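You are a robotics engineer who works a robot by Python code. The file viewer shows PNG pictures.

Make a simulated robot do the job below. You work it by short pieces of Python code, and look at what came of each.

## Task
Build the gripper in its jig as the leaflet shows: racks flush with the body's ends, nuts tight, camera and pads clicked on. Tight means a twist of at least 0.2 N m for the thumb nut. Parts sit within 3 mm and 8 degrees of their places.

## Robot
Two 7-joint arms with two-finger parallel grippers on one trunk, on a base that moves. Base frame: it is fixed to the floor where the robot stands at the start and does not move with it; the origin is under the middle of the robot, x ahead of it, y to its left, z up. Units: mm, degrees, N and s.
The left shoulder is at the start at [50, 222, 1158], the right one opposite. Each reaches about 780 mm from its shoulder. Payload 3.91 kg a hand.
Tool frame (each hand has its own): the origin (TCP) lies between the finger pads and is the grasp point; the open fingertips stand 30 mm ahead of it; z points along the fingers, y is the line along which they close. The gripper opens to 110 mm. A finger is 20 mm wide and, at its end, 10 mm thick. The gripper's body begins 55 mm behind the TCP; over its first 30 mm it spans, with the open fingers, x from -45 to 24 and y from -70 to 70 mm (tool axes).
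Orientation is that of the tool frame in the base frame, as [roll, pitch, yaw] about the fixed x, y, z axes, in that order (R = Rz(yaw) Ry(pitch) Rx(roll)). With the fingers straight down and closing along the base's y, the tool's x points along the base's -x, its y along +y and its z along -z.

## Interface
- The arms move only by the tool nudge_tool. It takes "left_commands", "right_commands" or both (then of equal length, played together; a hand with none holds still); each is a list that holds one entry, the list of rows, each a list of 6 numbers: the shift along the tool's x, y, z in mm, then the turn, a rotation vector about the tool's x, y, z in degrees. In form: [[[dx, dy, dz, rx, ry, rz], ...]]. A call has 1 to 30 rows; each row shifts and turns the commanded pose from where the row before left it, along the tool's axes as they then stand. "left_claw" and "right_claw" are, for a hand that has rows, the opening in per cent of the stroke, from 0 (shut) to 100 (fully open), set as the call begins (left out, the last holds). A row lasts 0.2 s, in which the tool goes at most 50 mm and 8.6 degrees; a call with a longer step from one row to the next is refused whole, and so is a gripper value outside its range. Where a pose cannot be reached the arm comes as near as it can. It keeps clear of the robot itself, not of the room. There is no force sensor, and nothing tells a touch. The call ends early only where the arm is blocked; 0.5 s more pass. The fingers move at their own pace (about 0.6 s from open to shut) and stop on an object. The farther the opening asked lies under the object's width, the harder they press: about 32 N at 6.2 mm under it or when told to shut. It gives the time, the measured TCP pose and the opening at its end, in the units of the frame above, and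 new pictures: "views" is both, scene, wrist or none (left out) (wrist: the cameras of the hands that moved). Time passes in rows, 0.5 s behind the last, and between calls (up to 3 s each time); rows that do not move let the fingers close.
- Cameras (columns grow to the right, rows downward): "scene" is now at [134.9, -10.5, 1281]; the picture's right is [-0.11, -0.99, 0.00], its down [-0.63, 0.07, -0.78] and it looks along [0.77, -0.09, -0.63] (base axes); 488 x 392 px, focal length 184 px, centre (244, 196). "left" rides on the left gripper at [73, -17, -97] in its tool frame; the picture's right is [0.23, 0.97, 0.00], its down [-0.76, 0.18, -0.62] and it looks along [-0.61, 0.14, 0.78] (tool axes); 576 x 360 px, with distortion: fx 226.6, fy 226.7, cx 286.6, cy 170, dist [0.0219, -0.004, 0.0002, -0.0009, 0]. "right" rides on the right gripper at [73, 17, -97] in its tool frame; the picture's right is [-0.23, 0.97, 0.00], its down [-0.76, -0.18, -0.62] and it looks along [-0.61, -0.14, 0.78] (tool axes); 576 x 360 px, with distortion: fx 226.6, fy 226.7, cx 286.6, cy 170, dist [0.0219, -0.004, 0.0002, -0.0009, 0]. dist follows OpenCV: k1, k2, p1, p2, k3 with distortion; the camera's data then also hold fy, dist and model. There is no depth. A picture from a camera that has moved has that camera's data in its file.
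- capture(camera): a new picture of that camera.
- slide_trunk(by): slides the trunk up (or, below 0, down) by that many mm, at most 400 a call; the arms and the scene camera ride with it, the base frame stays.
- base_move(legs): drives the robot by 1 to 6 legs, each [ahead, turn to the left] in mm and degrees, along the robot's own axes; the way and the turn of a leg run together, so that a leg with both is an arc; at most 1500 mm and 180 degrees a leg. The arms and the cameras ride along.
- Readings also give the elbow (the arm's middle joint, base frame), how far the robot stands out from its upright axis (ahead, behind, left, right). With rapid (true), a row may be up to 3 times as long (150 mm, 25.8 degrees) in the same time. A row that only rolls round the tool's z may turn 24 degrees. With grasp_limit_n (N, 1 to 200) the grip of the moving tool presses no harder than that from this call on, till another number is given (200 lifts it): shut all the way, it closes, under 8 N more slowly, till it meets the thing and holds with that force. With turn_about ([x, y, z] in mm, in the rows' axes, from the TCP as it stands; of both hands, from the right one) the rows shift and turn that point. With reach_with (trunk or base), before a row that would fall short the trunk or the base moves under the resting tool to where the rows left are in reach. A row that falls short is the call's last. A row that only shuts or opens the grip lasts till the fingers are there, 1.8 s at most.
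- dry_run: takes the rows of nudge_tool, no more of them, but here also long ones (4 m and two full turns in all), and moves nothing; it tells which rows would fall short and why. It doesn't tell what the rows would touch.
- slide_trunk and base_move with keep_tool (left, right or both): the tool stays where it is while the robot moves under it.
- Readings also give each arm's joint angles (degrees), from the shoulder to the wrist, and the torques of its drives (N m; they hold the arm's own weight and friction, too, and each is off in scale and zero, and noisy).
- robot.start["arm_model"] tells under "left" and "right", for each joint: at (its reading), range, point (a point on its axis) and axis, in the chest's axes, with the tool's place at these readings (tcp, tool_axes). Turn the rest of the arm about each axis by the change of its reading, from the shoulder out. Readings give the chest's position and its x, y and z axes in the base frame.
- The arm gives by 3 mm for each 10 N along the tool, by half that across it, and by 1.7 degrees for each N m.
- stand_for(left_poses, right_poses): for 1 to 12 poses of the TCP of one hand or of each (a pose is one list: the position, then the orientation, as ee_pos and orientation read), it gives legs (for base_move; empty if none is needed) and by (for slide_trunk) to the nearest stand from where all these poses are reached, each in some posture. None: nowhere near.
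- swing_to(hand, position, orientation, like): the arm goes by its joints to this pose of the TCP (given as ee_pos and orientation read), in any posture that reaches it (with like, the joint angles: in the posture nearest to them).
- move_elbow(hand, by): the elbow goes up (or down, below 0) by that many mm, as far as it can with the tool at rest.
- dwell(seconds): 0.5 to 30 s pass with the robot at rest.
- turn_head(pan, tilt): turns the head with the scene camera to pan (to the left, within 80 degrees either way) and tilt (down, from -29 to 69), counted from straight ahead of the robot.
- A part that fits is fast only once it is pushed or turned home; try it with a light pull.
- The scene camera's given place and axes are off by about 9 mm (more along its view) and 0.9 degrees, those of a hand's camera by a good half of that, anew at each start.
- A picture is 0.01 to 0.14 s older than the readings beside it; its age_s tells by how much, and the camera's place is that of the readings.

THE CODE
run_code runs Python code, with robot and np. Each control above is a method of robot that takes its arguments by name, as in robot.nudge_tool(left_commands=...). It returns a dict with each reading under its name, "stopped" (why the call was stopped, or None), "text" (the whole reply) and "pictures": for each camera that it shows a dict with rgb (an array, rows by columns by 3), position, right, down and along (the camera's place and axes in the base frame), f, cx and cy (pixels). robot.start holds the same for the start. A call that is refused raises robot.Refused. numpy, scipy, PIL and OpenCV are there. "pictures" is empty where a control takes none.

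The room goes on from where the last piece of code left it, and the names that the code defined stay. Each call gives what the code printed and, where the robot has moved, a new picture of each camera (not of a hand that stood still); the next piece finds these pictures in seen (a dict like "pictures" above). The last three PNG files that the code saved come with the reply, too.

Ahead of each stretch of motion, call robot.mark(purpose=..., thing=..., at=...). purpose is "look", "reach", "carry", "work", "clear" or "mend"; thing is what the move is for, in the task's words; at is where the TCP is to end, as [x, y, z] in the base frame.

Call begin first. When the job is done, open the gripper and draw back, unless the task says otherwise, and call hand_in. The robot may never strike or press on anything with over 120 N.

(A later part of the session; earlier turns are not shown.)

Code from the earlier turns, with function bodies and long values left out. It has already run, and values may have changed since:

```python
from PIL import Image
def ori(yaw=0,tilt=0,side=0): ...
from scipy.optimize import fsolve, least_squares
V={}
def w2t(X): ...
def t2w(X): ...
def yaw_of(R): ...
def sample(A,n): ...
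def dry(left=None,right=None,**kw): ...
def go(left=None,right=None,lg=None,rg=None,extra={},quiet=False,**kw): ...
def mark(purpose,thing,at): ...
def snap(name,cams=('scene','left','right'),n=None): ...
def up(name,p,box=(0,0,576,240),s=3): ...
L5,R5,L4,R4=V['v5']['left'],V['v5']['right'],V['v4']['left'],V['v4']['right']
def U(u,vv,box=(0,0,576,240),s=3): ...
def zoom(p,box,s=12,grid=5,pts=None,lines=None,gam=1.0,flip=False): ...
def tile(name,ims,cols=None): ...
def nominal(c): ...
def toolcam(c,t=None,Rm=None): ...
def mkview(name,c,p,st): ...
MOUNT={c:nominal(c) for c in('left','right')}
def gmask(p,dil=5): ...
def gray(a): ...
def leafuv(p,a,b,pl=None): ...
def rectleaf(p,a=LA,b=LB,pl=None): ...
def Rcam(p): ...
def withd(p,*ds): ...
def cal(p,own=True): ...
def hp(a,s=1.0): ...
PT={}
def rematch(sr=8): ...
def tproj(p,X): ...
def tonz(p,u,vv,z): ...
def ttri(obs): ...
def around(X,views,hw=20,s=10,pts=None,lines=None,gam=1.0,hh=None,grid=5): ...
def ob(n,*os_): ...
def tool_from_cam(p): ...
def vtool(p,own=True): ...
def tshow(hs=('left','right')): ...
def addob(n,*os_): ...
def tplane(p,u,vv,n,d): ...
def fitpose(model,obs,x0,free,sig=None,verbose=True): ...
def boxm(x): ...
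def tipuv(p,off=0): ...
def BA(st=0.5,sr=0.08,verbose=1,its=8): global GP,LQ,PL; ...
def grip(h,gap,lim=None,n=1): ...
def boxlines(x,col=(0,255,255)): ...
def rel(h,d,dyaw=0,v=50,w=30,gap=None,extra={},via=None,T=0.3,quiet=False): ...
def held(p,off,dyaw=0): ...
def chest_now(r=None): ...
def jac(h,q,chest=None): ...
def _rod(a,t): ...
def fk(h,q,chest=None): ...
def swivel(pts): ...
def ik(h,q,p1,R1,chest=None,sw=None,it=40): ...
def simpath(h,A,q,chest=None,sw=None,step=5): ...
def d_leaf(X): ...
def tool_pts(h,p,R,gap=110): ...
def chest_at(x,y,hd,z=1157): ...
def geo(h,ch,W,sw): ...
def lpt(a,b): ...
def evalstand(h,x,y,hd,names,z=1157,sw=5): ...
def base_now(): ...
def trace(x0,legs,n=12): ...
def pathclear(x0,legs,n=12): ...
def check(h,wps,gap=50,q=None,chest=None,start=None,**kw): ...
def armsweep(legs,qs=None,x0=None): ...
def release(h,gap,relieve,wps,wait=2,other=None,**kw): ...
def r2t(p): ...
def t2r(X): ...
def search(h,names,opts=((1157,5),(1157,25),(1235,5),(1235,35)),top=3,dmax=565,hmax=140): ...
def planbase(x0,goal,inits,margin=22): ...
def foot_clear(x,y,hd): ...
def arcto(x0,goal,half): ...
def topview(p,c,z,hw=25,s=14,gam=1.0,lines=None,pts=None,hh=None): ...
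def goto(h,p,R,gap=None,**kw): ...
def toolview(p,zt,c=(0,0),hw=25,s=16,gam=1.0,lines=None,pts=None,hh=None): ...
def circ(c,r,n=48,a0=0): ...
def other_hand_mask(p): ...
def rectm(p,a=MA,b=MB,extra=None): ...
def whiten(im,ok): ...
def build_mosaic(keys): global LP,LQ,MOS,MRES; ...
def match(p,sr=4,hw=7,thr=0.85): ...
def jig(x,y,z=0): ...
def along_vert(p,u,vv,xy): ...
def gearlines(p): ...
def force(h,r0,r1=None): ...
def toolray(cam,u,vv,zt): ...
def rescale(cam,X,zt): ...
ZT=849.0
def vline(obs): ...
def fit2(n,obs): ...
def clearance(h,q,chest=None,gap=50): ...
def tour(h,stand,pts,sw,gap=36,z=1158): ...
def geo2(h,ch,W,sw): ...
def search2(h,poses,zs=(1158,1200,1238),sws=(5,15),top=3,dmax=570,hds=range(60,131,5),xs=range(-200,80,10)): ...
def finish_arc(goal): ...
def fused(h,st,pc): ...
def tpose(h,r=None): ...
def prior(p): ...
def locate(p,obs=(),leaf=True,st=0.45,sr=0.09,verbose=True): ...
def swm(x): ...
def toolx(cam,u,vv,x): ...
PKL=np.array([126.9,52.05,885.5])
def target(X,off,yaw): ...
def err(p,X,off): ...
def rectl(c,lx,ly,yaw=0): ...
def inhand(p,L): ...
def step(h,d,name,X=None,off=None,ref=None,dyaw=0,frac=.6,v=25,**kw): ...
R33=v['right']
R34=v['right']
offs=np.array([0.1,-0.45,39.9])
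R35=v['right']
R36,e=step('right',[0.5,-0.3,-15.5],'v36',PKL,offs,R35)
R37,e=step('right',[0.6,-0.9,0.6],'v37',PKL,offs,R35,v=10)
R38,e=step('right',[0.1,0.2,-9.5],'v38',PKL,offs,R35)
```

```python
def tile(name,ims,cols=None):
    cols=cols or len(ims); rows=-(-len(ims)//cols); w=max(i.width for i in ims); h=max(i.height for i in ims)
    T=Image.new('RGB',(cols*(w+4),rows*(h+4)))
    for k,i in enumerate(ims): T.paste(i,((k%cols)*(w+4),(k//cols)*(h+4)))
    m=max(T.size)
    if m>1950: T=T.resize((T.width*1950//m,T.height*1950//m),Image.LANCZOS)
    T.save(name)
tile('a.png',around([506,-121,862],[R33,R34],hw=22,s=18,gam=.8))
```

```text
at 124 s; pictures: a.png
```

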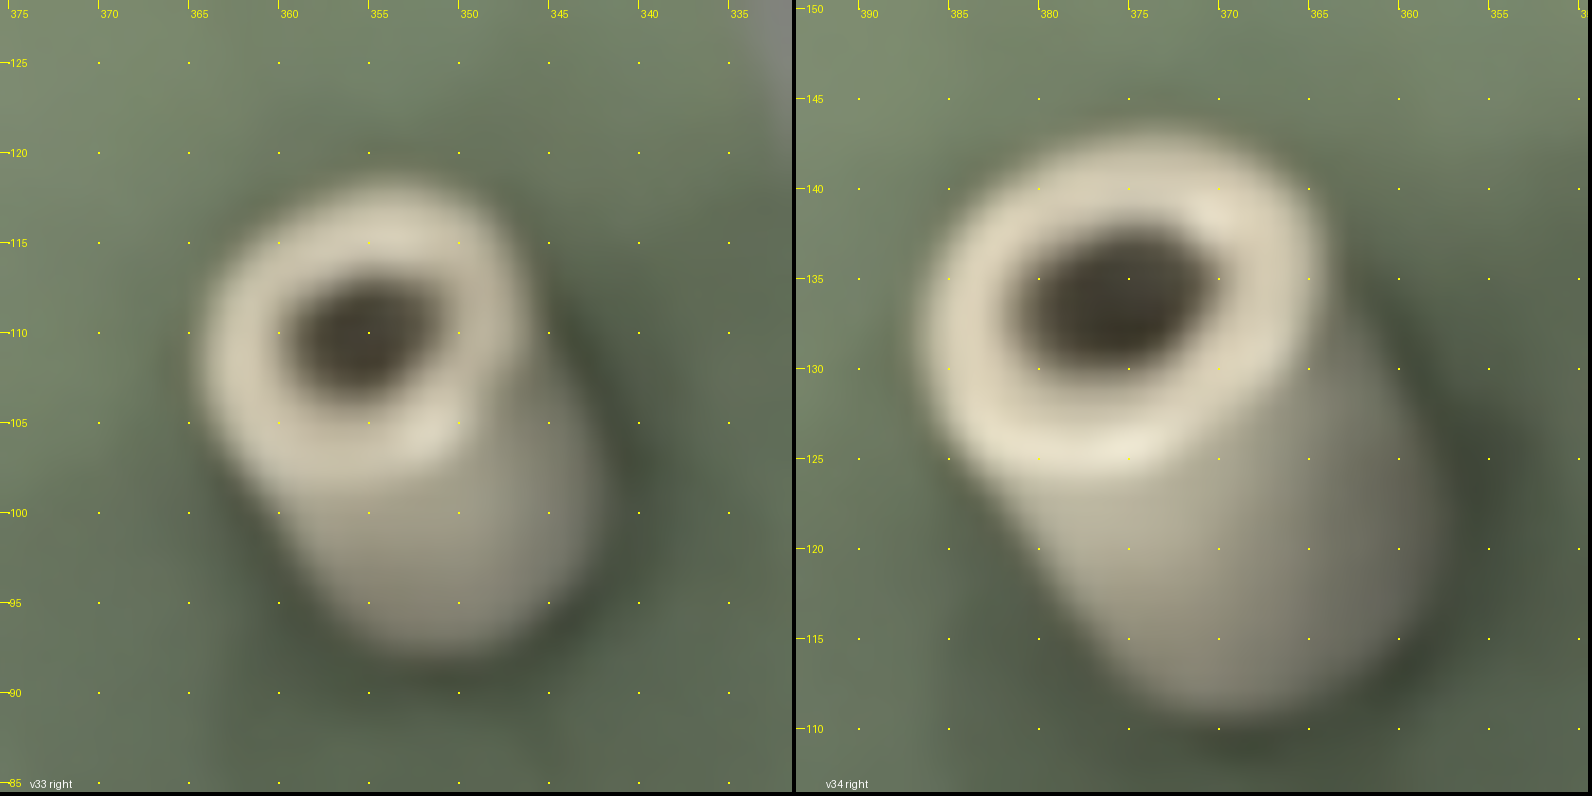

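```python
def fitcyl(cen,sil,x0,free,sig=None):
    """cen: (view,u,v) of the top centre; sil: (view,u,v,'t'|'b') points on the top or bottom rim"""
    x0=dict(x0)
    def res(f):
        x=dict(x0); x.update(zip(free,f)); r=[]
        for p,u,vv in cen: r+=list(tproj(p,[x['x'],x['y'],x['z']])[0]-[u,vv])
        for p,u,vv,t in sil:
            X=tonz(p,u,vv,x['z']-(x['h'] if t=='b' else 0)); r.append((np.hypot(X[0]-x['x'],X[1]-x['y'])-x['r'])*1.2)
        return np.r_[r,[((x[k] if k!='zb' else x['z']-x['h'])-(x0[k] if k!='zb' else ZT+.3))/s_*.3 for k,s_ in (sig or {}).items()]]
    s=least_squares(res,[x0[k] for k in free]); x=dict(x0); x.update(zip(free,s.x)); sd=0.3*np.sqrt(np.diag(np.linalg.pinv(s.jac.T@s.jac)))
    print({k:'%.2f+-%.2f'%(x[k],e) for k,e in zip(free,sd)},'res',np.round(s.fun,1)); return x
def cyll(x,col=(0,255,255),ri=None): return [(circ([x['x'],x['y'],x['z']],x['r']),col),(circ([x['x'],x['y'],x['z']-x['h']],x['r']),col)]
ZT=849.4
sp=fitcyl([(R33,355.3,109.8),(R34,375.8,133.6),(L5,*tproj(L5,[508.3,-124,865])[0])],[(R33,364.6,108.5,'t'),(R33,354,118.5,'t'),(R33,346,111,'t'),(R34,386.8,132,'t'),(R34,374,143.4,'t'),(R34,364.2,135,'t'),(R34,377,124,'t'),(R33,351.3,91.7,'b'),(R33,341.7,101,'b'),(R34,368.7,110.6,'b'),(R34,357.2,121,'b'),(R34,360.5,114,'b')],dict(x=506,y=-121,z=870,h=21,r=7),['x','y','z','h','r'])
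print(sp['z']-sp['h'],[np.linalg.norm(tonz(R34,*q,sp['z'])[:2]-[sp['x'],sp['y']]) for q in[(382,133),(369.5,134.5),(375,138.5),(377,128.8)]])
p,R=tpose('right')
wp=[(p+[0,0,70],R,120),([160,-200,1020],ori(0,0)),([290,-310,1020],ori(0,0)),([450,-300,1000],ori(0,0)),([490,-190,975],ori(0,0)),([sp['x']-1,sp['y']-3,950],ori(0,0)),([sp['x'],sp['y'],925],ori(0,0),80)]
check('right',wp,gap=31,v=220); dry(right=wp,v=220)
```

```text
{'x': '504.14+-0.40', 'y': '-121.58+-0.16', 'z': '870.62+-0.64', 'h': '17.95+-0.42', 'r': '6.49+-0.10'} res [ 0.2  0.4 -0.4  0.1 -0.5 -0.6 -0.2 -0.   0.3 -0.2  0.2 -0.1 -0.2  0.5  0.2 -0.3 -0.2 -0. ]
852.6673464099526 [np.float64(3.6969551690864315), np.float64(3.3671166796991945), np.float64(3.264636275288734), np.float64(3.2176563191960024)]
right ik err 0.1 0.0 clear arm/tool/wall [35.8 23.6 29.9] joint margins [82. 23. 57. 12. 67. 16. 59.] end q [  81.   81.  -90.   45.  -84.   83. -113.] elbow [ 373.2 -376.3 1150.6]
rows 25 every row is in reach
at 124 s; pictures: scene
```

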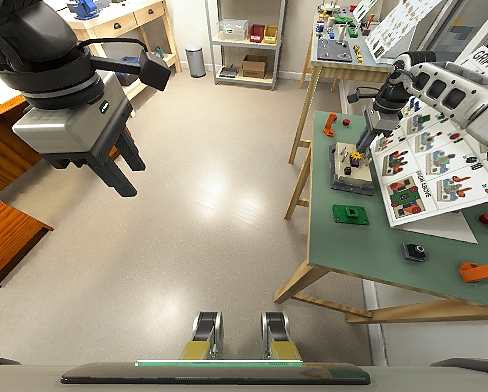

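```python
mark('reach','the far spacer',[sp['x'],sp['y'],888])
release('right',29,[0,0,3.5],wp,v=220)
v=snap('v39',('right',)); R39=v['right']; locate(R39)
tile('a.png',around([504,-121,862],[R39],hw=22,s=18,gam=.8,lines=cyll(sp)))
```

```text
right [505.11, -122.47, 924.84] read [ 505.6 -123.2  924.8] yaw 0.13 z-axis [0.1, -0.01] gap 28.9 
   q [80.7, 82.2, -89.7, 46.3, -84.9, 82.7, -113.2] tq [6.06, 1.96, 4.14, -0.89, 0.09, -0.1, -0.02] elb [ 376.3 -378.  1152.5]
t 130.3 stopped None base [-100.7 -603.6] 103.3 chest [-100.9 -604.1 1159.5]
('v39', 'right') no landmarks; tool [505.14, -122.48, 924.84]
at 130 s; pictures: scene, right, a.png
```

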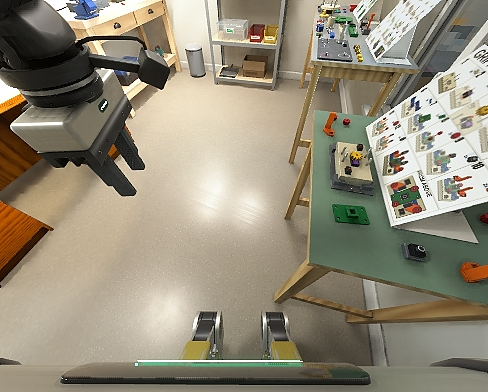

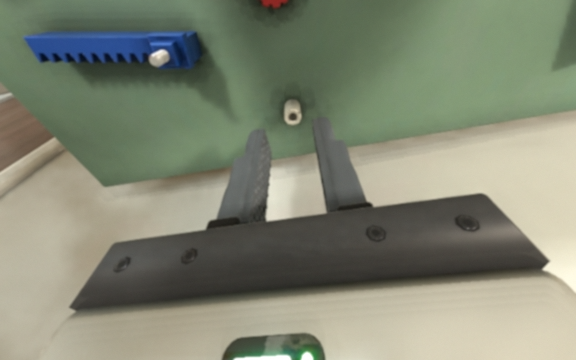

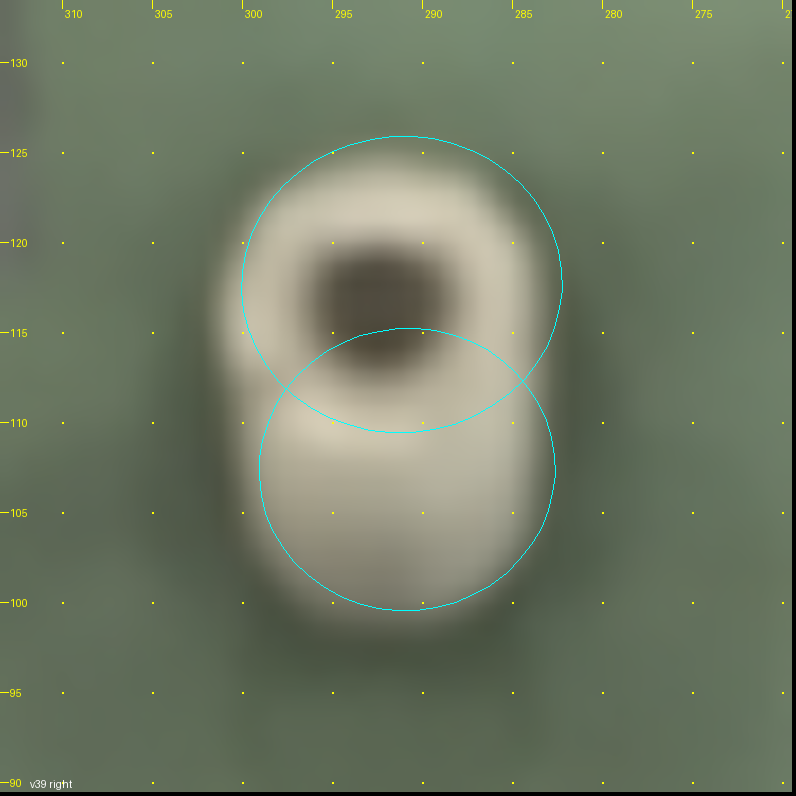

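```python
import inspect
tshow()
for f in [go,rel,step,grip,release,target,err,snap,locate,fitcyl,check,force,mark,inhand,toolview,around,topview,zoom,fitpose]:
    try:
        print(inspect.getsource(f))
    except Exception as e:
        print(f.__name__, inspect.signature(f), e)
print(sp)
```

```text
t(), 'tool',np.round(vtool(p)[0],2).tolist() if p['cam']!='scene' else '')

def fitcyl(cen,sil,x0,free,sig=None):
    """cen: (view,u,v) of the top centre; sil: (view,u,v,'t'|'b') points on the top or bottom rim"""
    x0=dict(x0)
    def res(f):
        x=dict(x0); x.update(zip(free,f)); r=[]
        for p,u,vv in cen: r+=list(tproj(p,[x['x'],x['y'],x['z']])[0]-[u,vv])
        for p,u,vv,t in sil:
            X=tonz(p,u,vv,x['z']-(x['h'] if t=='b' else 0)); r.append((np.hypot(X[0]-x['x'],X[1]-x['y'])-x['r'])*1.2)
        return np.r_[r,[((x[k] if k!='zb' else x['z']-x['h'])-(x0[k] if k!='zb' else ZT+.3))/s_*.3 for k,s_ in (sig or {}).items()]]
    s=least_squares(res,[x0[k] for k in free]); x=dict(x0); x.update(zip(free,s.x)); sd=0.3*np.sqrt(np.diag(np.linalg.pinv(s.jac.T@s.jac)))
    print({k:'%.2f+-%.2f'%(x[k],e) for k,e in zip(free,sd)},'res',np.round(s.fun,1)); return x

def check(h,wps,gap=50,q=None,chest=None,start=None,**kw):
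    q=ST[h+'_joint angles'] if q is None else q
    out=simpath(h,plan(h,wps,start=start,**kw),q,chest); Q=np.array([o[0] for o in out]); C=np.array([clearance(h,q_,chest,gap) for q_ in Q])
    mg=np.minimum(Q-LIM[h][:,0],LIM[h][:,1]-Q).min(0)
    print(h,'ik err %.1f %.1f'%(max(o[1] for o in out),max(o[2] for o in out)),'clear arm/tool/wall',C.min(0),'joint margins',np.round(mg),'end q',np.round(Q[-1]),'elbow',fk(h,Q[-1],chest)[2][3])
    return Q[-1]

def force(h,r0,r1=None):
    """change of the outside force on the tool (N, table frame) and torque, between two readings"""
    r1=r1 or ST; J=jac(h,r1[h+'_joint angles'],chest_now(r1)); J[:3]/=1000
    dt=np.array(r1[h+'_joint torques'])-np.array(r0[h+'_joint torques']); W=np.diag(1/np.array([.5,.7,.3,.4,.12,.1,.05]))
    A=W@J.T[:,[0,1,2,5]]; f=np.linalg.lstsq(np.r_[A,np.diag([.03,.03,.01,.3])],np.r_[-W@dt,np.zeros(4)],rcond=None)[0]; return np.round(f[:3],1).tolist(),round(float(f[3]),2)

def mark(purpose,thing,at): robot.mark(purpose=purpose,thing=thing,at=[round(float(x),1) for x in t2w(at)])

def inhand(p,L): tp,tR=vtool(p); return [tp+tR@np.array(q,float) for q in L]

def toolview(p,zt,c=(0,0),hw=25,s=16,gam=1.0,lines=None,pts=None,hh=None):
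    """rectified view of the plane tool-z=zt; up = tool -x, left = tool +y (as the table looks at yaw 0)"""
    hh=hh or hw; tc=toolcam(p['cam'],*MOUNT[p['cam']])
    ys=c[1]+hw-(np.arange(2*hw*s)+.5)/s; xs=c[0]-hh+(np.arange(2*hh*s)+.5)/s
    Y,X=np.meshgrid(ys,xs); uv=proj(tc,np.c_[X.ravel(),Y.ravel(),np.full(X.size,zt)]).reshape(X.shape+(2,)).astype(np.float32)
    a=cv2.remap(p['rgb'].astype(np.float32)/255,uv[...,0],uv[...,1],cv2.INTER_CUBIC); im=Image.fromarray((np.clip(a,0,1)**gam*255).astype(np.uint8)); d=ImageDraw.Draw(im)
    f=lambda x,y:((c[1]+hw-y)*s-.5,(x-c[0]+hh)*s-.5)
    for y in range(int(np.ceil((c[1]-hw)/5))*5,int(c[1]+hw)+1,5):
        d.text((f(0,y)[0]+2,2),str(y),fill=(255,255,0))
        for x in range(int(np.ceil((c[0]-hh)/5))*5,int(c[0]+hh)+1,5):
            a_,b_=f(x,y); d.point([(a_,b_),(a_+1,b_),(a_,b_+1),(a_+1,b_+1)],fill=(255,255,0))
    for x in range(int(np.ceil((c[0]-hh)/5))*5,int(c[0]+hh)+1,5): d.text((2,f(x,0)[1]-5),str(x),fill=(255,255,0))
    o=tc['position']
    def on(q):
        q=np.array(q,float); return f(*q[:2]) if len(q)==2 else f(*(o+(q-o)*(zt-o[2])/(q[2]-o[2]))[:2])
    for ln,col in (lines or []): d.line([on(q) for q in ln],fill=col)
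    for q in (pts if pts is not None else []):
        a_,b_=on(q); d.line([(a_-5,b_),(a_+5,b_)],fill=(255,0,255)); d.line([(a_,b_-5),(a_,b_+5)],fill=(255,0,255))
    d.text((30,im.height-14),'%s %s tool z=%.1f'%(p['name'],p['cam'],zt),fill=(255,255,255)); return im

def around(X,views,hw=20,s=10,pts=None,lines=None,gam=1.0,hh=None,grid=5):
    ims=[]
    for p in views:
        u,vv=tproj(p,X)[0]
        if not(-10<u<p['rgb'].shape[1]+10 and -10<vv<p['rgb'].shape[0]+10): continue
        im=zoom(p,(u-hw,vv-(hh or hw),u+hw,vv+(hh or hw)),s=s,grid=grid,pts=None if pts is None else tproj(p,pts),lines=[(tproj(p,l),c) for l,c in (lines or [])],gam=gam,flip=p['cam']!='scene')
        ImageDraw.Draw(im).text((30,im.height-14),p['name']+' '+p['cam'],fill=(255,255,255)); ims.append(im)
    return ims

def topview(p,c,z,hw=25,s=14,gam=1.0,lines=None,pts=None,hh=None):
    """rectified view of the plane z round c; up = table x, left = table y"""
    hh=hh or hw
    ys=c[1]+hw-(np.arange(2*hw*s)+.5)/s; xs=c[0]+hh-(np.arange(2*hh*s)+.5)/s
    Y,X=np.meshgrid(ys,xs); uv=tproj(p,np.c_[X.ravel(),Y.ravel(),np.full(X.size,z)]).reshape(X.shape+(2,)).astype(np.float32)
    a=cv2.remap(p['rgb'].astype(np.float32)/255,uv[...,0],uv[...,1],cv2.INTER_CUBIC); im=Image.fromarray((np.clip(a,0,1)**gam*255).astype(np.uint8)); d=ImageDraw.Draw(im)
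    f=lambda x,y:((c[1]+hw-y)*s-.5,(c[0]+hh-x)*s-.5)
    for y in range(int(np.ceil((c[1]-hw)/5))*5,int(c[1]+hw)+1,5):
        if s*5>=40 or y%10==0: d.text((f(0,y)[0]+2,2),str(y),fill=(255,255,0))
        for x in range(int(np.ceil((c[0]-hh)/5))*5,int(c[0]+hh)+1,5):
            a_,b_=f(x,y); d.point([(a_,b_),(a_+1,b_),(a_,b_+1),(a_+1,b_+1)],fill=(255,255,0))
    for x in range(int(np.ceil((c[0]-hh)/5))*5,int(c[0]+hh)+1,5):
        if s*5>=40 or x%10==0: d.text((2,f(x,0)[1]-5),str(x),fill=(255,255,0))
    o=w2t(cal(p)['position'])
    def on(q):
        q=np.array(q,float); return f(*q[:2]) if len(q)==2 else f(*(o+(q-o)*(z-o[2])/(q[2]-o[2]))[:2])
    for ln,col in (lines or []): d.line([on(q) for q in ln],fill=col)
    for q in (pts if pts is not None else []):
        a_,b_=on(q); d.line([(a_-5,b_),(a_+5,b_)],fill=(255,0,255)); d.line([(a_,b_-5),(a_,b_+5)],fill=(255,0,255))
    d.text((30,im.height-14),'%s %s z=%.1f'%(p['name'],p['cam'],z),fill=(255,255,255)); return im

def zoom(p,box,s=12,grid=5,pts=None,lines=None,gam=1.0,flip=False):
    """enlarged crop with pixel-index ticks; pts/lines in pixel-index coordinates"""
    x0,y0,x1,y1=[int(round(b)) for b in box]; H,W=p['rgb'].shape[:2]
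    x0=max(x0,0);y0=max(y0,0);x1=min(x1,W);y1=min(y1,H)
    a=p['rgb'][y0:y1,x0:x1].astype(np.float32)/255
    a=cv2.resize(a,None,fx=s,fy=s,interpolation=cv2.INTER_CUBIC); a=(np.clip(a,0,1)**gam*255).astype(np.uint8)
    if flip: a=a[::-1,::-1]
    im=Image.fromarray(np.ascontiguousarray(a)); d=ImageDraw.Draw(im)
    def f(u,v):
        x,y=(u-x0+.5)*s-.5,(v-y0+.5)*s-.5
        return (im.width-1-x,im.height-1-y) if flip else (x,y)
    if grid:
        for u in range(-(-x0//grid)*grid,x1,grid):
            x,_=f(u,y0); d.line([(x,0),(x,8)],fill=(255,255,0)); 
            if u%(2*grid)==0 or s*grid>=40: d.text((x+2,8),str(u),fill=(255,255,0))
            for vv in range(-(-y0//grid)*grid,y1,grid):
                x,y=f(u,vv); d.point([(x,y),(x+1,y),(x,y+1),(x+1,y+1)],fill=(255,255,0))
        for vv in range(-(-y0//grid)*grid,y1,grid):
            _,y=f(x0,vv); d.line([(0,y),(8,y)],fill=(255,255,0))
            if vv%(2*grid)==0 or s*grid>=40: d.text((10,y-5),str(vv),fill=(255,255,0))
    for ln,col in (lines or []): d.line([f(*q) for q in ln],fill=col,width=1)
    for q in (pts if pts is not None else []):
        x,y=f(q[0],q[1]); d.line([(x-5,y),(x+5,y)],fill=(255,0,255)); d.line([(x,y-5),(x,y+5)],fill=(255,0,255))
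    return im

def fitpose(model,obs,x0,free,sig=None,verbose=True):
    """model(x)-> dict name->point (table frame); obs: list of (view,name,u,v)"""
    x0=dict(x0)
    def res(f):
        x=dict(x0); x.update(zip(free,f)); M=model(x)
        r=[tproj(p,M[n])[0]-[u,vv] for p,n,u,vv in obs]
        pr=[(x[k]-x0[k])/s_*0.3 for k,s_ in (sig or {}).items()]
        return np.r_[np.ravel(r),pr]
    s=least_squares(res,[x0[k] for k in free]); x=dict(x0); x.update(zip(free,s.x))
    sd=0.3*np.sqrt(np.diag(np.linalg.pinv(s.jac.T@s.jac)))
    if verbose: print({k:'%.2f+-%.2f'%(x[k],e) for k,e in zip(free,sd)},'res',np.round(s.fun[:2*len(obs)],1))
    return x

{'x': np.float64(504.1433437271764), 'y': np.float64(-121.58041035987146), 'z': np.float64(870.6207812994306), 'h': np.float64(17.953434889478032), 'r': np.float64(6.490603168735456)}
at 130 s; pictures: none, as the robot has not moved
```

```python
tshow()
```

```text
left [-329.26, -335.53, 1080.86] read [-329.1 -336.4 1080. ] yaw -162.92 z-axis [-0.19, 0.02] gap 41.6 
   q [112.5, 50.1, -89.4, 128.2, -67.7, 95.2, -7.1] tq [8.62, -1.92, 4.2, -2.04, -0.08, -0.01, 0.13] elb [-580.3 -467.6 1237.4]
right [505.11, -122.47, 924.84] read [ 505.6 -123.2  924.8] yaw 0.13 z-axis [0.1, -0.01] gap 28.9 
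   q [80.7, 82.2, -89.7, 46.3, -84.9, 82.7, -113.2] tq [6.06, 1.96, 4.14, -0.89, 0.09, -0.1, -0.02] elb [ 376.3 -378.  1152.5]
t 130.3 stopped None base [-100.7 -603.6] 103.3 chest [-100.9 -604.1 1159.5]
at 130 s; pictures: none, as the robot has not moved
```

```python
print(list(V.keys())[-8:])
X=np.array([sp['x'],sp['y'],sp['z']])
vs=[V[k]['right'] for k in ['v36','v37','v38','v39'] if k in V and 'right' in V[k]]
for p in vs: print(p['name'],vtool(p)[0])
ims=around(X-[0,0,8],vs,hw=22,s=14,lines=[(circ([sp['x'],sp['y'],sp['z']],6.5),(255,0,0)),(circ([sp['x'],sp['y'],sp['z']-19],6.5),(0,255,0))])
tile('a.png',ims,2)
up('b.png',R39)
```

```text
['v32', 'v33', 'v34', 'v35', 'v36', 'v37', 'v38', 'v39']
v36 [126.6  52.9 924.2]
v37 [126.9  51.9 921.8]
v38 [127.2  52.6 917.2]
v39 [ 505.1 -122.5  924.8]
at 130 s; pictures: a.png, b.png
```

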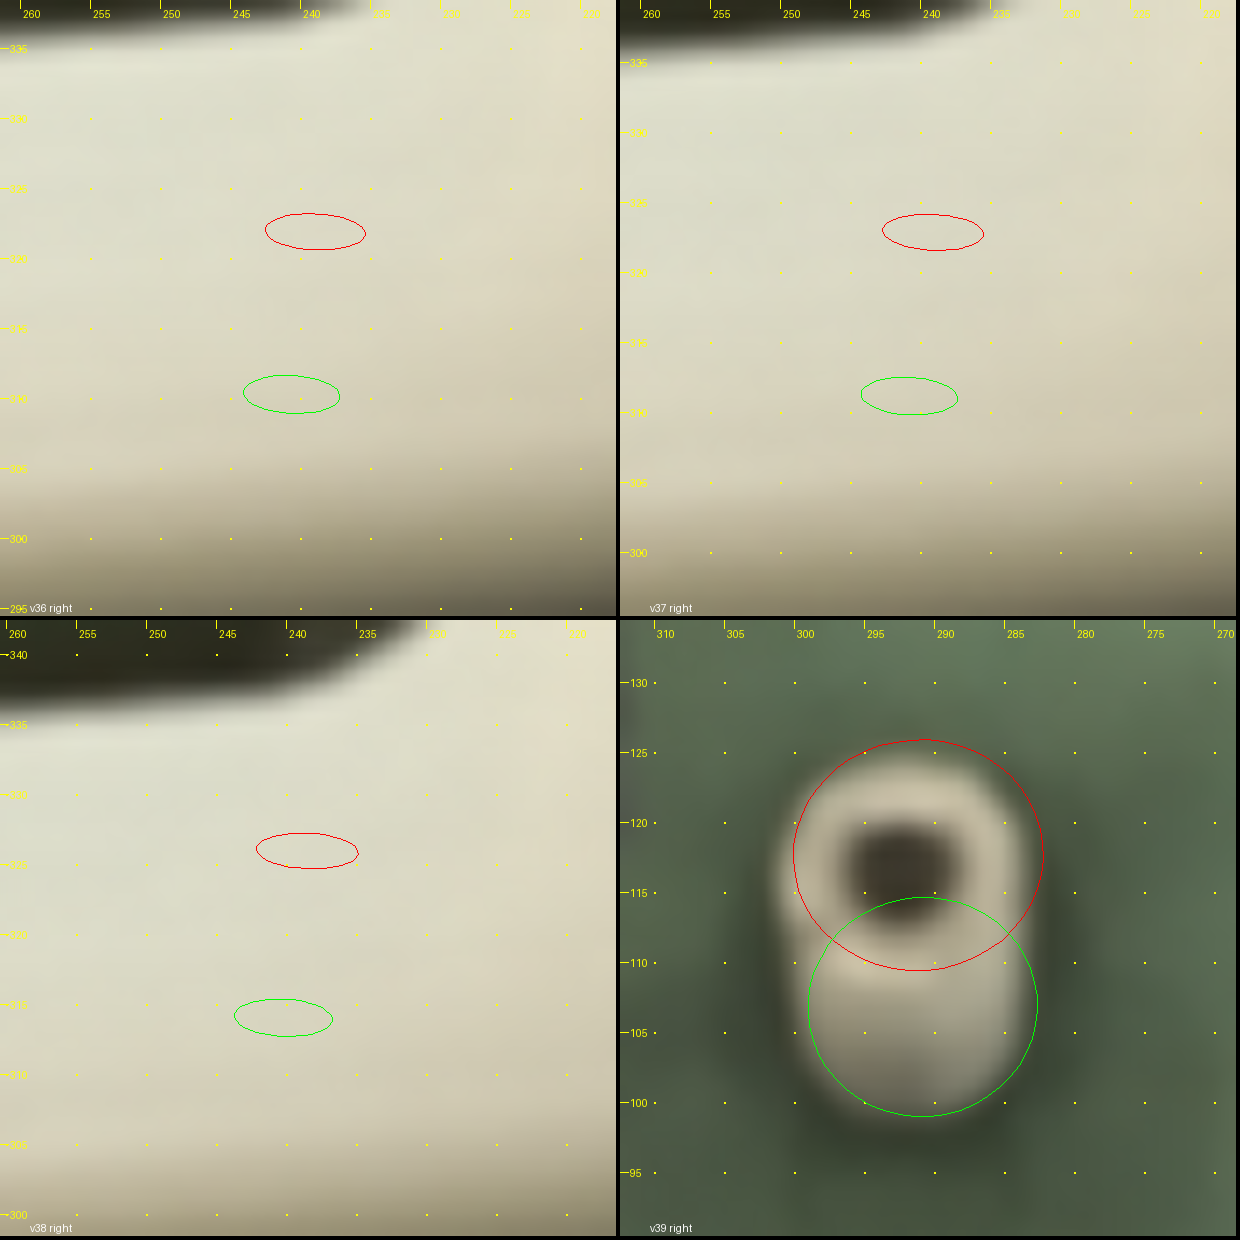

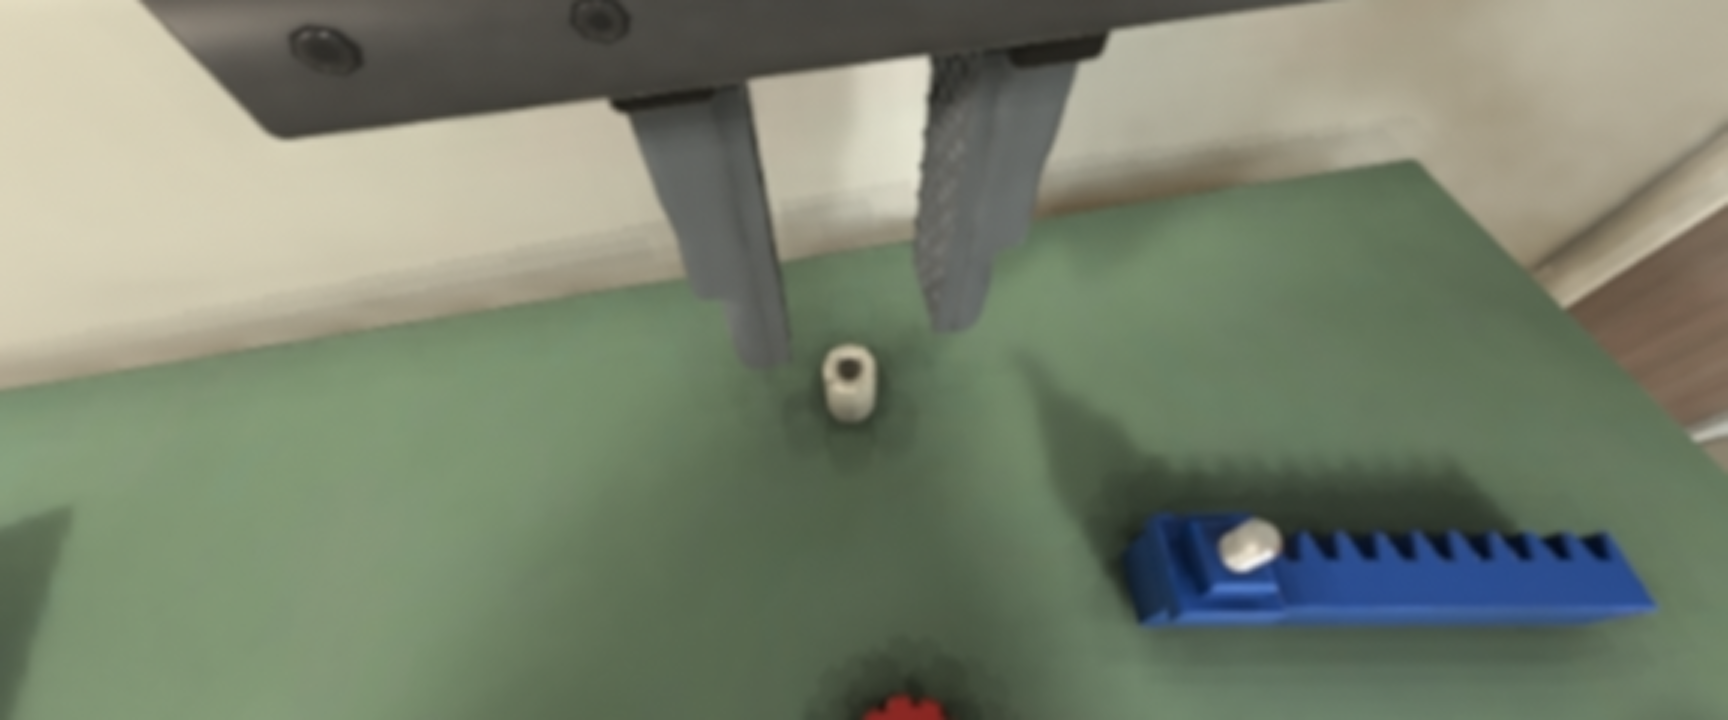

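```python
cen=[(R39,292.2,116.4)]
sil=[(R39,301.3,116.3,'t'),(R39,283.2,116.5,'t'),(R39,292.2,124.7,'t'),(R39,291.8,98.7,'b')]
for zb in (848.5,849.4,850.5,852):
    def res(f):
        x=dict(x=f[0],y=f[1],z=f[2],r=f[3],h=f[2]-zb); r=[]
        for p,u,vv in cen: r+=list(tproj(p,[x['x'],x['y'],x['z']])[0]-[u,vv])
        for p,u,vv,t in sil:
            X=tonz(p,u,vv,x['z']-(x['h'] if t=='b' else 0)); r.append((np.hypot(X[0]-x['x'],X[1]-x['y'])-x['r'])*1.2)
        return r
    s=least_squares(res,[504,-121,869,6.5]); print(zb,np.round(s.x,2),np.round(s.fun,1))
sp2=dict(x=504.4,y=-120.7,z=868,h=18.5,r=6.7)
ims=around(np.array([504.4,-120.7,860]),[R33,R34,R39],hw=22,s=14,lines=cyll(sp2))
tile('a.png',ims,3)
for p in (R33,R34): print(vtool(p)[0],yaw_of(vtool(p)[1]))
```

```text
848.5 [ 505.6 -121.   865.6    6.8] [ 0.  0. -0. -0.  0. -0.]
849.4 [ 505.2 -120.9  866.4    6.8] [ 0.  0. -0. -0.  0. -0.]
850.5 [ 504.7 -120.8  867.4    6.7] [ 0.  0. -0. -0.  0. -0.]
852 [ 504.1 -120.7  868.8    6.7] [ 0.  0. -0. -0.  0. -0.]
[ 498.4 -168.2  927.5] -2.53344456552802
[ 499.  -171.3  889.5] -3.888493073675826
at 130 s; pictures: a.png
```

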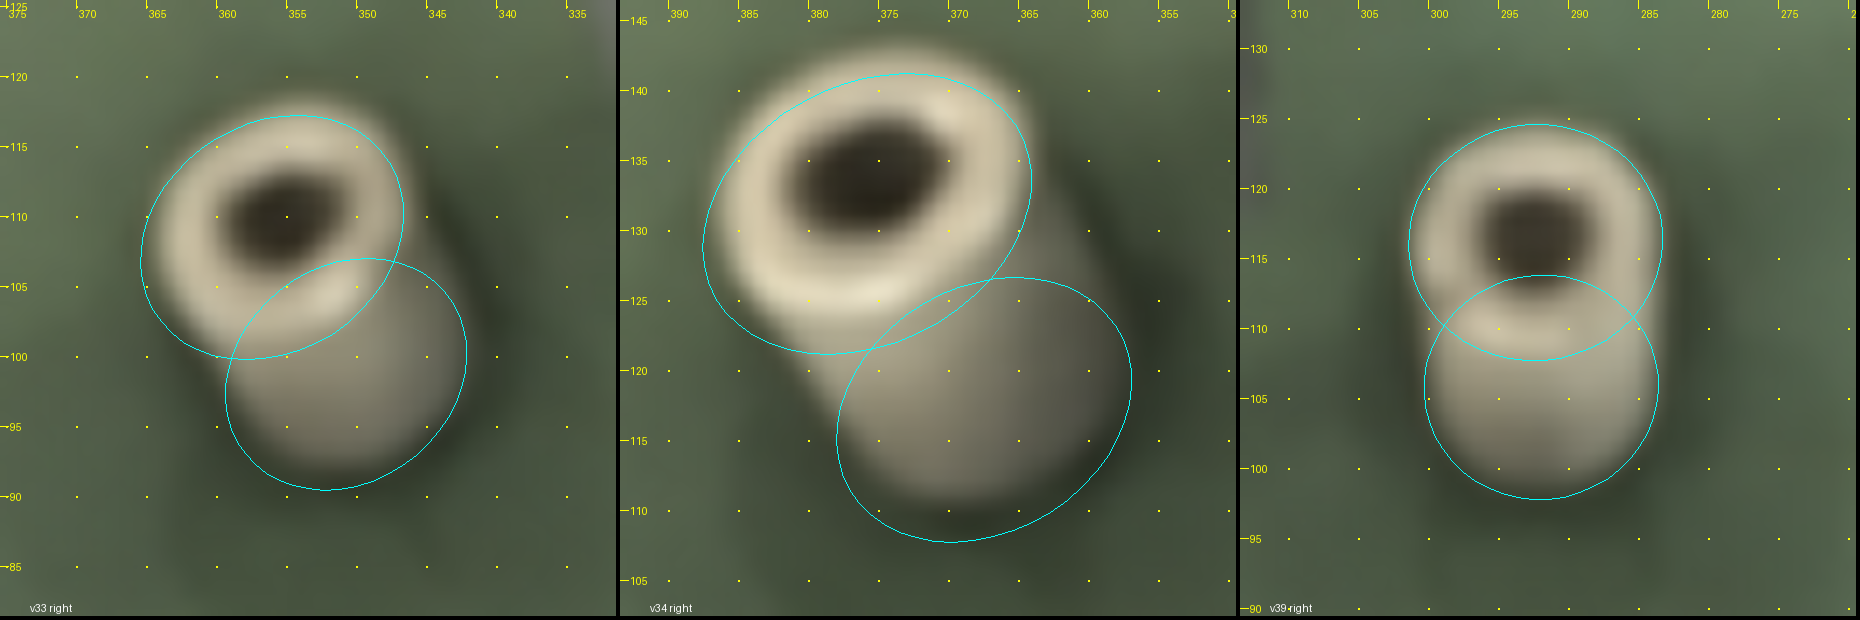

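```python
mark('reach','spacer',[504.5,-120.8,887.5])
p,e=step('right',[-0.6,1.7,-37.3],'v40',v=70)
R40=p
ims=around(np.array([504.4,-120.7,860]),[R40],hw=40,s=10,lines=cyll(dict(x=504.4,y=-120.7,z=868.5,h=17.5,r=6.5)))
tile('a.png',ims,1)
```

```text
right [503.37, -121.35, 888.74] read [ 503.8 -121.1  889.8] yaw 0.21 z-axis [-0.0, -0.05] gap 28.9 
   q [74.7, 80.0, -91.1, 43.6, -80.1, 77.0, -114.4] tq [6.57, 4.04, 4.12, -0.79, 0.03, -0.09, 0.03] elb [ 369.5 -368.7 1140.2]
t 131.5 stopped None base [-100.7 -603.6] 103.3 chest [-100.9 -604.1 1159.5]
('v40', 'right') no landmarks; tool [503.36, -121.34, 888.74]
at 132 s; pictures: scene, right, a.png
```

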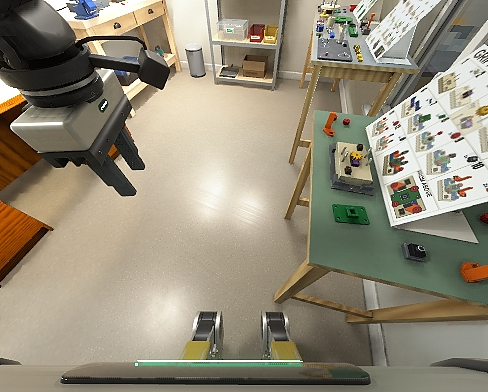

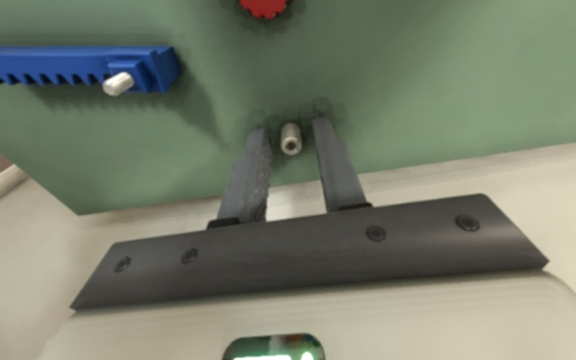

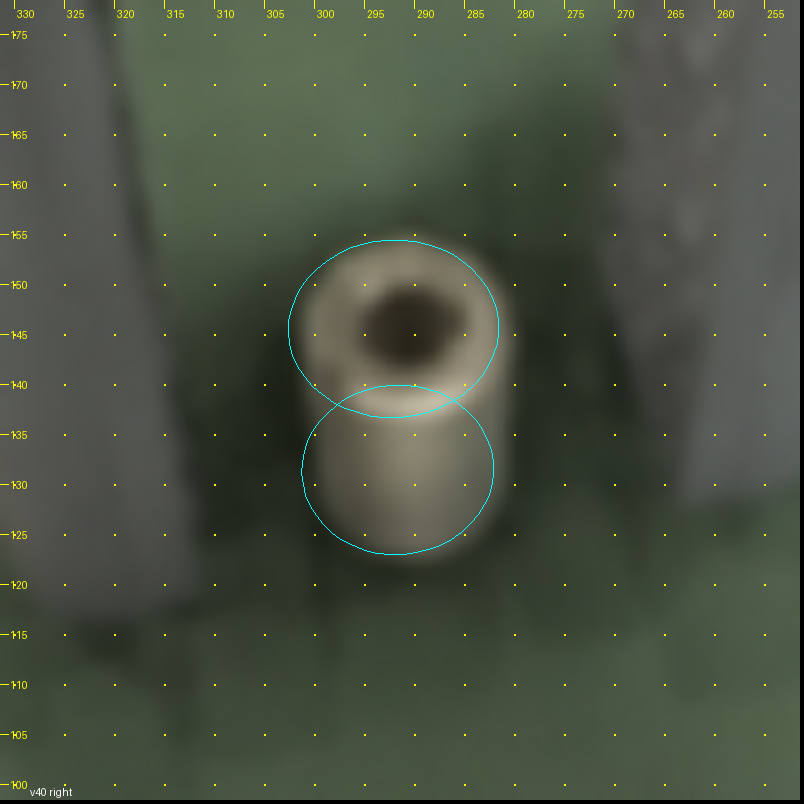

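```python
grip('right',0)
R41=snap('v41',('right',))['right']; locate(R41); print(force('right',R40['st']))
ims=around(np.array([504.4,-121.5,860]),[R40,R41],hw=26,s=16,lines=cyll(dict(x=504.4,y=-121.5,z=868.5,h=17.5,r=6.5)),gam=.8)
tile('a.png',ims,2)
```

```text
right [503.13, -121.2, 888.64] read [ 503.7 -121.   889.7] yaw 0.23 z-axis [-0.0, -0.04] gap 11.4 
   q [74.7, 80.0, -91.1, 43.7, -80.1, 77.0, -114.4] tq [6.32, 3.43, 4.09, -1.16, 0.01, -0.01, -0.01] elb [ 369.5 -368.7 1140.2]
t 132.1 stopped None base [-100.7 -603.6] 103.3 chest [-100.9 -604.  1159.5]
('v41', 'right') no landmarks; tool [503.12, -121.19, 888.64]
([0.1, 0.3, 0.2], -0.04)
at 132 s; pictures: scene, right, a.png
```

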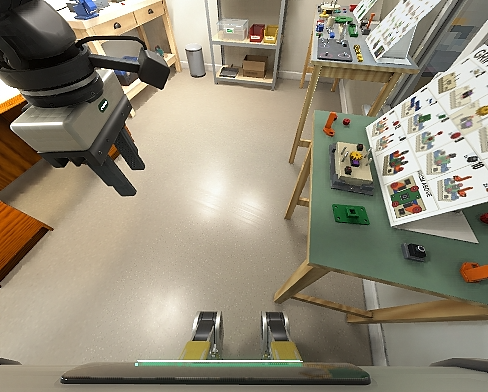

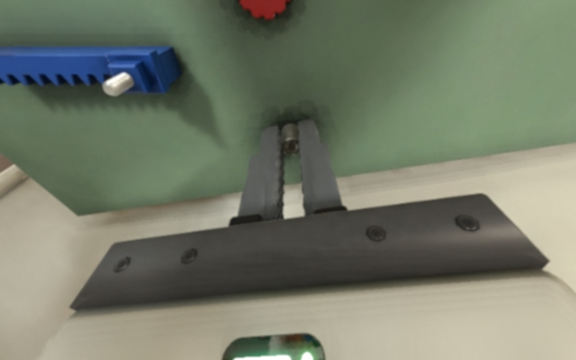

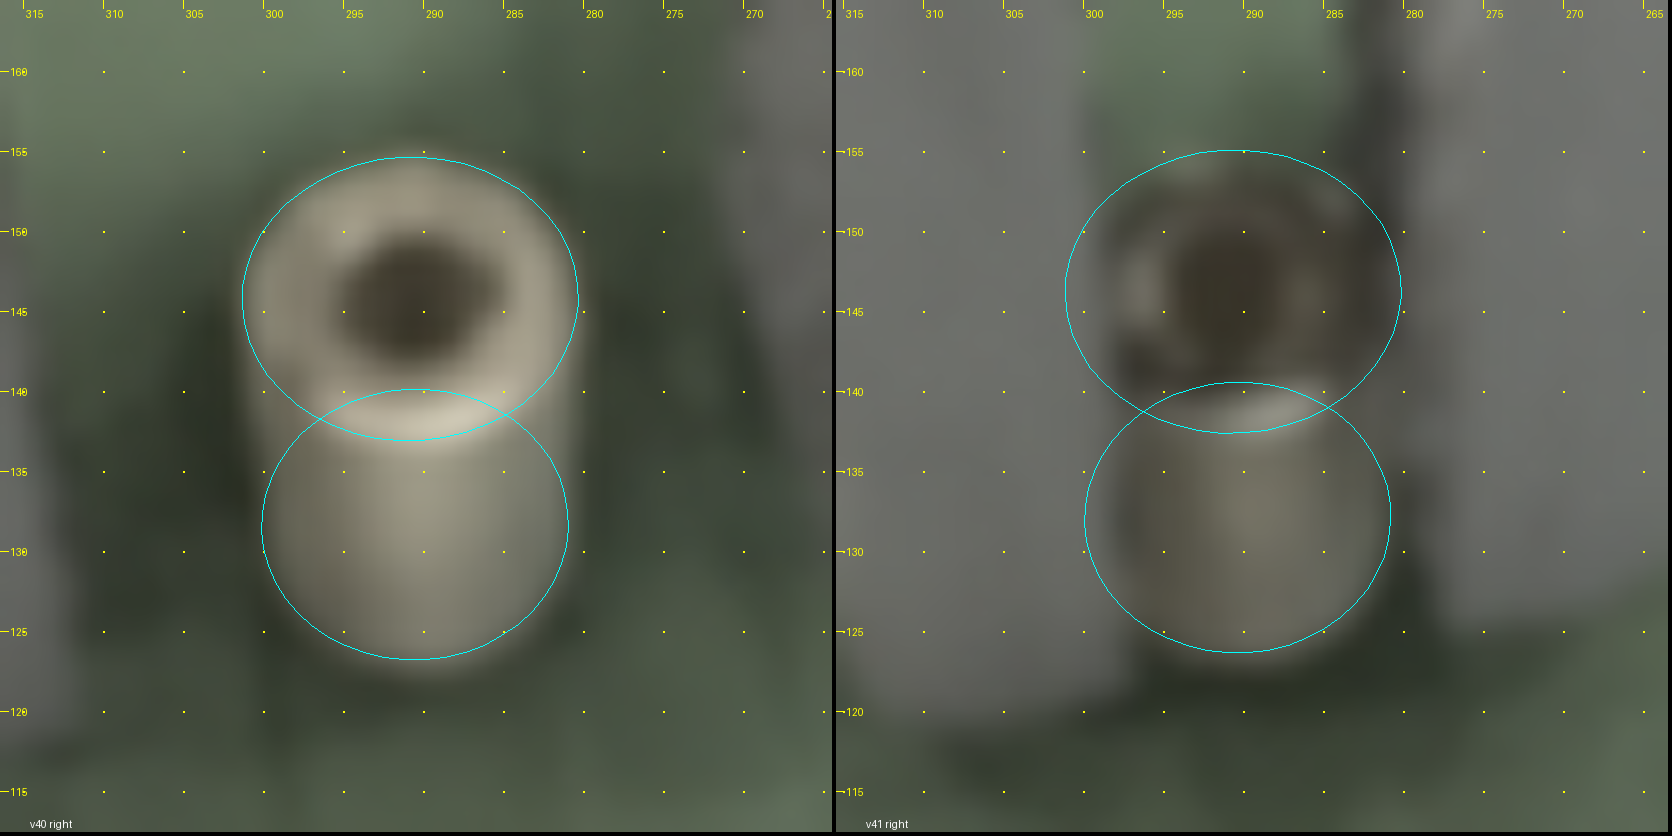

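```python
tc=toolcam('right',*MOUNT['right'])
def tl(h,u,v,z):
    o,d=toolray(dict(cam=h),u,v) if False else (None,None)
for zt in (19,20,21,22,23):
    tp,tR=vtool(R40)
    f=lambda u,v,z: tR.T@(tonz(R40,u,v,tp[2]-z)-tp)
    c=f(290.6,145.7,zt); r=np.linalg.norm(f(301.2,145.7,zt)-f(280.0,145.7,zt))/2
    hs=np.arange(14,24,.05); d=[np.linalg.norm((f(289.8,122.4,zt+h)-c)[:2])-r for h in hs]; h=hs[np.argmin(np.abs(d))]
    print(zt,np.round(c,2),'r %.2f h %.2f'%(r,h),'table z %.1f'%(tp[2]-zt-h))
R0=ori(0,0)
wps=[([503,-122,960],R0),([485,-200,990],R0),([450,-300,1000],R0),([290,-310,1020],R0),([160,-200,1020],R0),([137,-21,985],R0),([137,-21,965],R0,80)]
check('right',wps,gap=13,v=220)
print({k:np.round(w2t(v),1).tolist() for k,v in PT.items()})
```

```text
19 [ 0.1 -0.1 19. ] r 6.48 h 17.95 table z 851.8
20 [-0.6 -0.2 20. ] r 6.54 h 18.10 table z 850.6
21 [-1.2 -0.3 21. ] r 6.59 h 18.25 table z 849.5
22 [-1.9 -0.4 22. ] r 6.65 h 18.40 table z 848.3
23 [-2.5 -0.6 23. ] r 6.70 h 18.55 table z 847.2
right ik err 0.0 0.0 clear arm/tool/wall [32.1 23.8 30.9] joint margins [80. 23. 56. 12. 70. 16. 57.] end q [ 84.  54. -81.  77. -94.  93. -55.] elbow [ 285.4 -268.2 1142.6]
{'bodyBR': [146.3, -80.5, 885.6], 'swR_BR': [89.5, -71.4, 885.1], 'screwR': [104.1, -92.5, 856.4], 'mpBR': [114.6, -34.3, 885.2], 'mpFL': [94.0, 6.9, 885.9], 'mpFR': [93.3, -33.8, 887.1], 'bodyFR': [62.8, -79.9, 884.1], 'pinFLtop': [70.7, 12.5, 912.0], 'pinFRtop': [70.5, -20.6, 921.5], 'pinFLbase': [71.2, 12.8, 886.7], 'pinFRbase': [71.0, -20.9, 886.6], 'm_bfl': [121.1, -256.1, 854.1], 'm_tfr': [125.8, -274.8, 884.0], 'tabFL': [-3.2, 319.1, 846.5], 'bodyBL': [145.4, 72.3, 888.8], 'swL_BL': [134.4, 63.2, 885.6], 'mpBL': [114.9, 6.1, 885.3], 'screwL': [104.5, 84.8, 856.4], 'pinBLtop': [138.7, 11.7, 919.9], 'pinBRtop':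 [138.2, -21.8, 912.3], 'swL_BR': [134.2, 40.2, 885.5], 'swL_FR': [119.0, 40.5, 885.8]}
at 132 s; pictures: none, as the robot has not moved
```

```python
offS=np.array([-0.3,-0.1,37.5]); pinBR=np.array([137.8,-21,914.4])
tp,R=target(pinBR+[0,0,8],offS,0)
mark('carry','spacer',target([137.8,-21,885.5],offS,0)[0])
wps=[([503,-122,955],R0,150),([485,-200,990],R0),([450,-300,1000],R0),([290,-310,1020],R0),([160,-200,1020],R0),(tp+[0,-5,25],R0),(tp,R0,80)]
go(right=wps,v=220)
R42=snap('v42',('right','scene'))['right']; locate(R42); e=err(R42,pinBR,offS)
def spl(p,off=offS,col=(0,255,255)):
    tp,tR=vtool(p); c=tp+tR@off
    return [(circ(c,6.5),col),(circ(c,3.3),col),(circ(c+[0,0,18],6.5),col)]
def pinl(P,col=(255,0,0)): return [(circ(P,2.9),col),(circ([P[0],P[1],885.5],2.9),col)]
PINS=dict(FL=np.array([71.2,13.1,914.5]),FR=np.array([71,-21,924.]),BL=np.array([137.9,12.9,924.5]),BR=pinBR)
ims=around(pinBR,[R42],hw=36,s=12,lines=spl(R42)+pinl(pinBR),gam=.8)+around(pinBR,[R42],hw=36,s=12,gam=.8)
tile('a.png',ims,2); up('b.png',R42)
```

```text
right [139.68, -18.42, 958.42] read [140.  -19.3 958.4] yaw -0.30 z-axis [0.03, -0.08] gap 11.4 
   q [84.9, 54.5, -84.1, 75.9, -93.4, 91.1, -55.3] tq [13.38, 0.51, 6.07, -0.21, 0.0, 0.07, -0.01] elb [ 284.  -270.7 1143.6]
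t 137.0 stopped None base [-100.7 -603.6] 103.3 chest [-100.8 -604.1 1159.3]
('v42', 'right') n 78 corr [-0.3  0.6  0.1] rms 0.16 pts [] tool [139.33, -17.81, 958.46]
part at [139.68, -17.97, 920.96] yaw -0.29 error [-1.88, -3.03, -6.56]
at 137 s; pictures: scene, right, a.png, b.png
```

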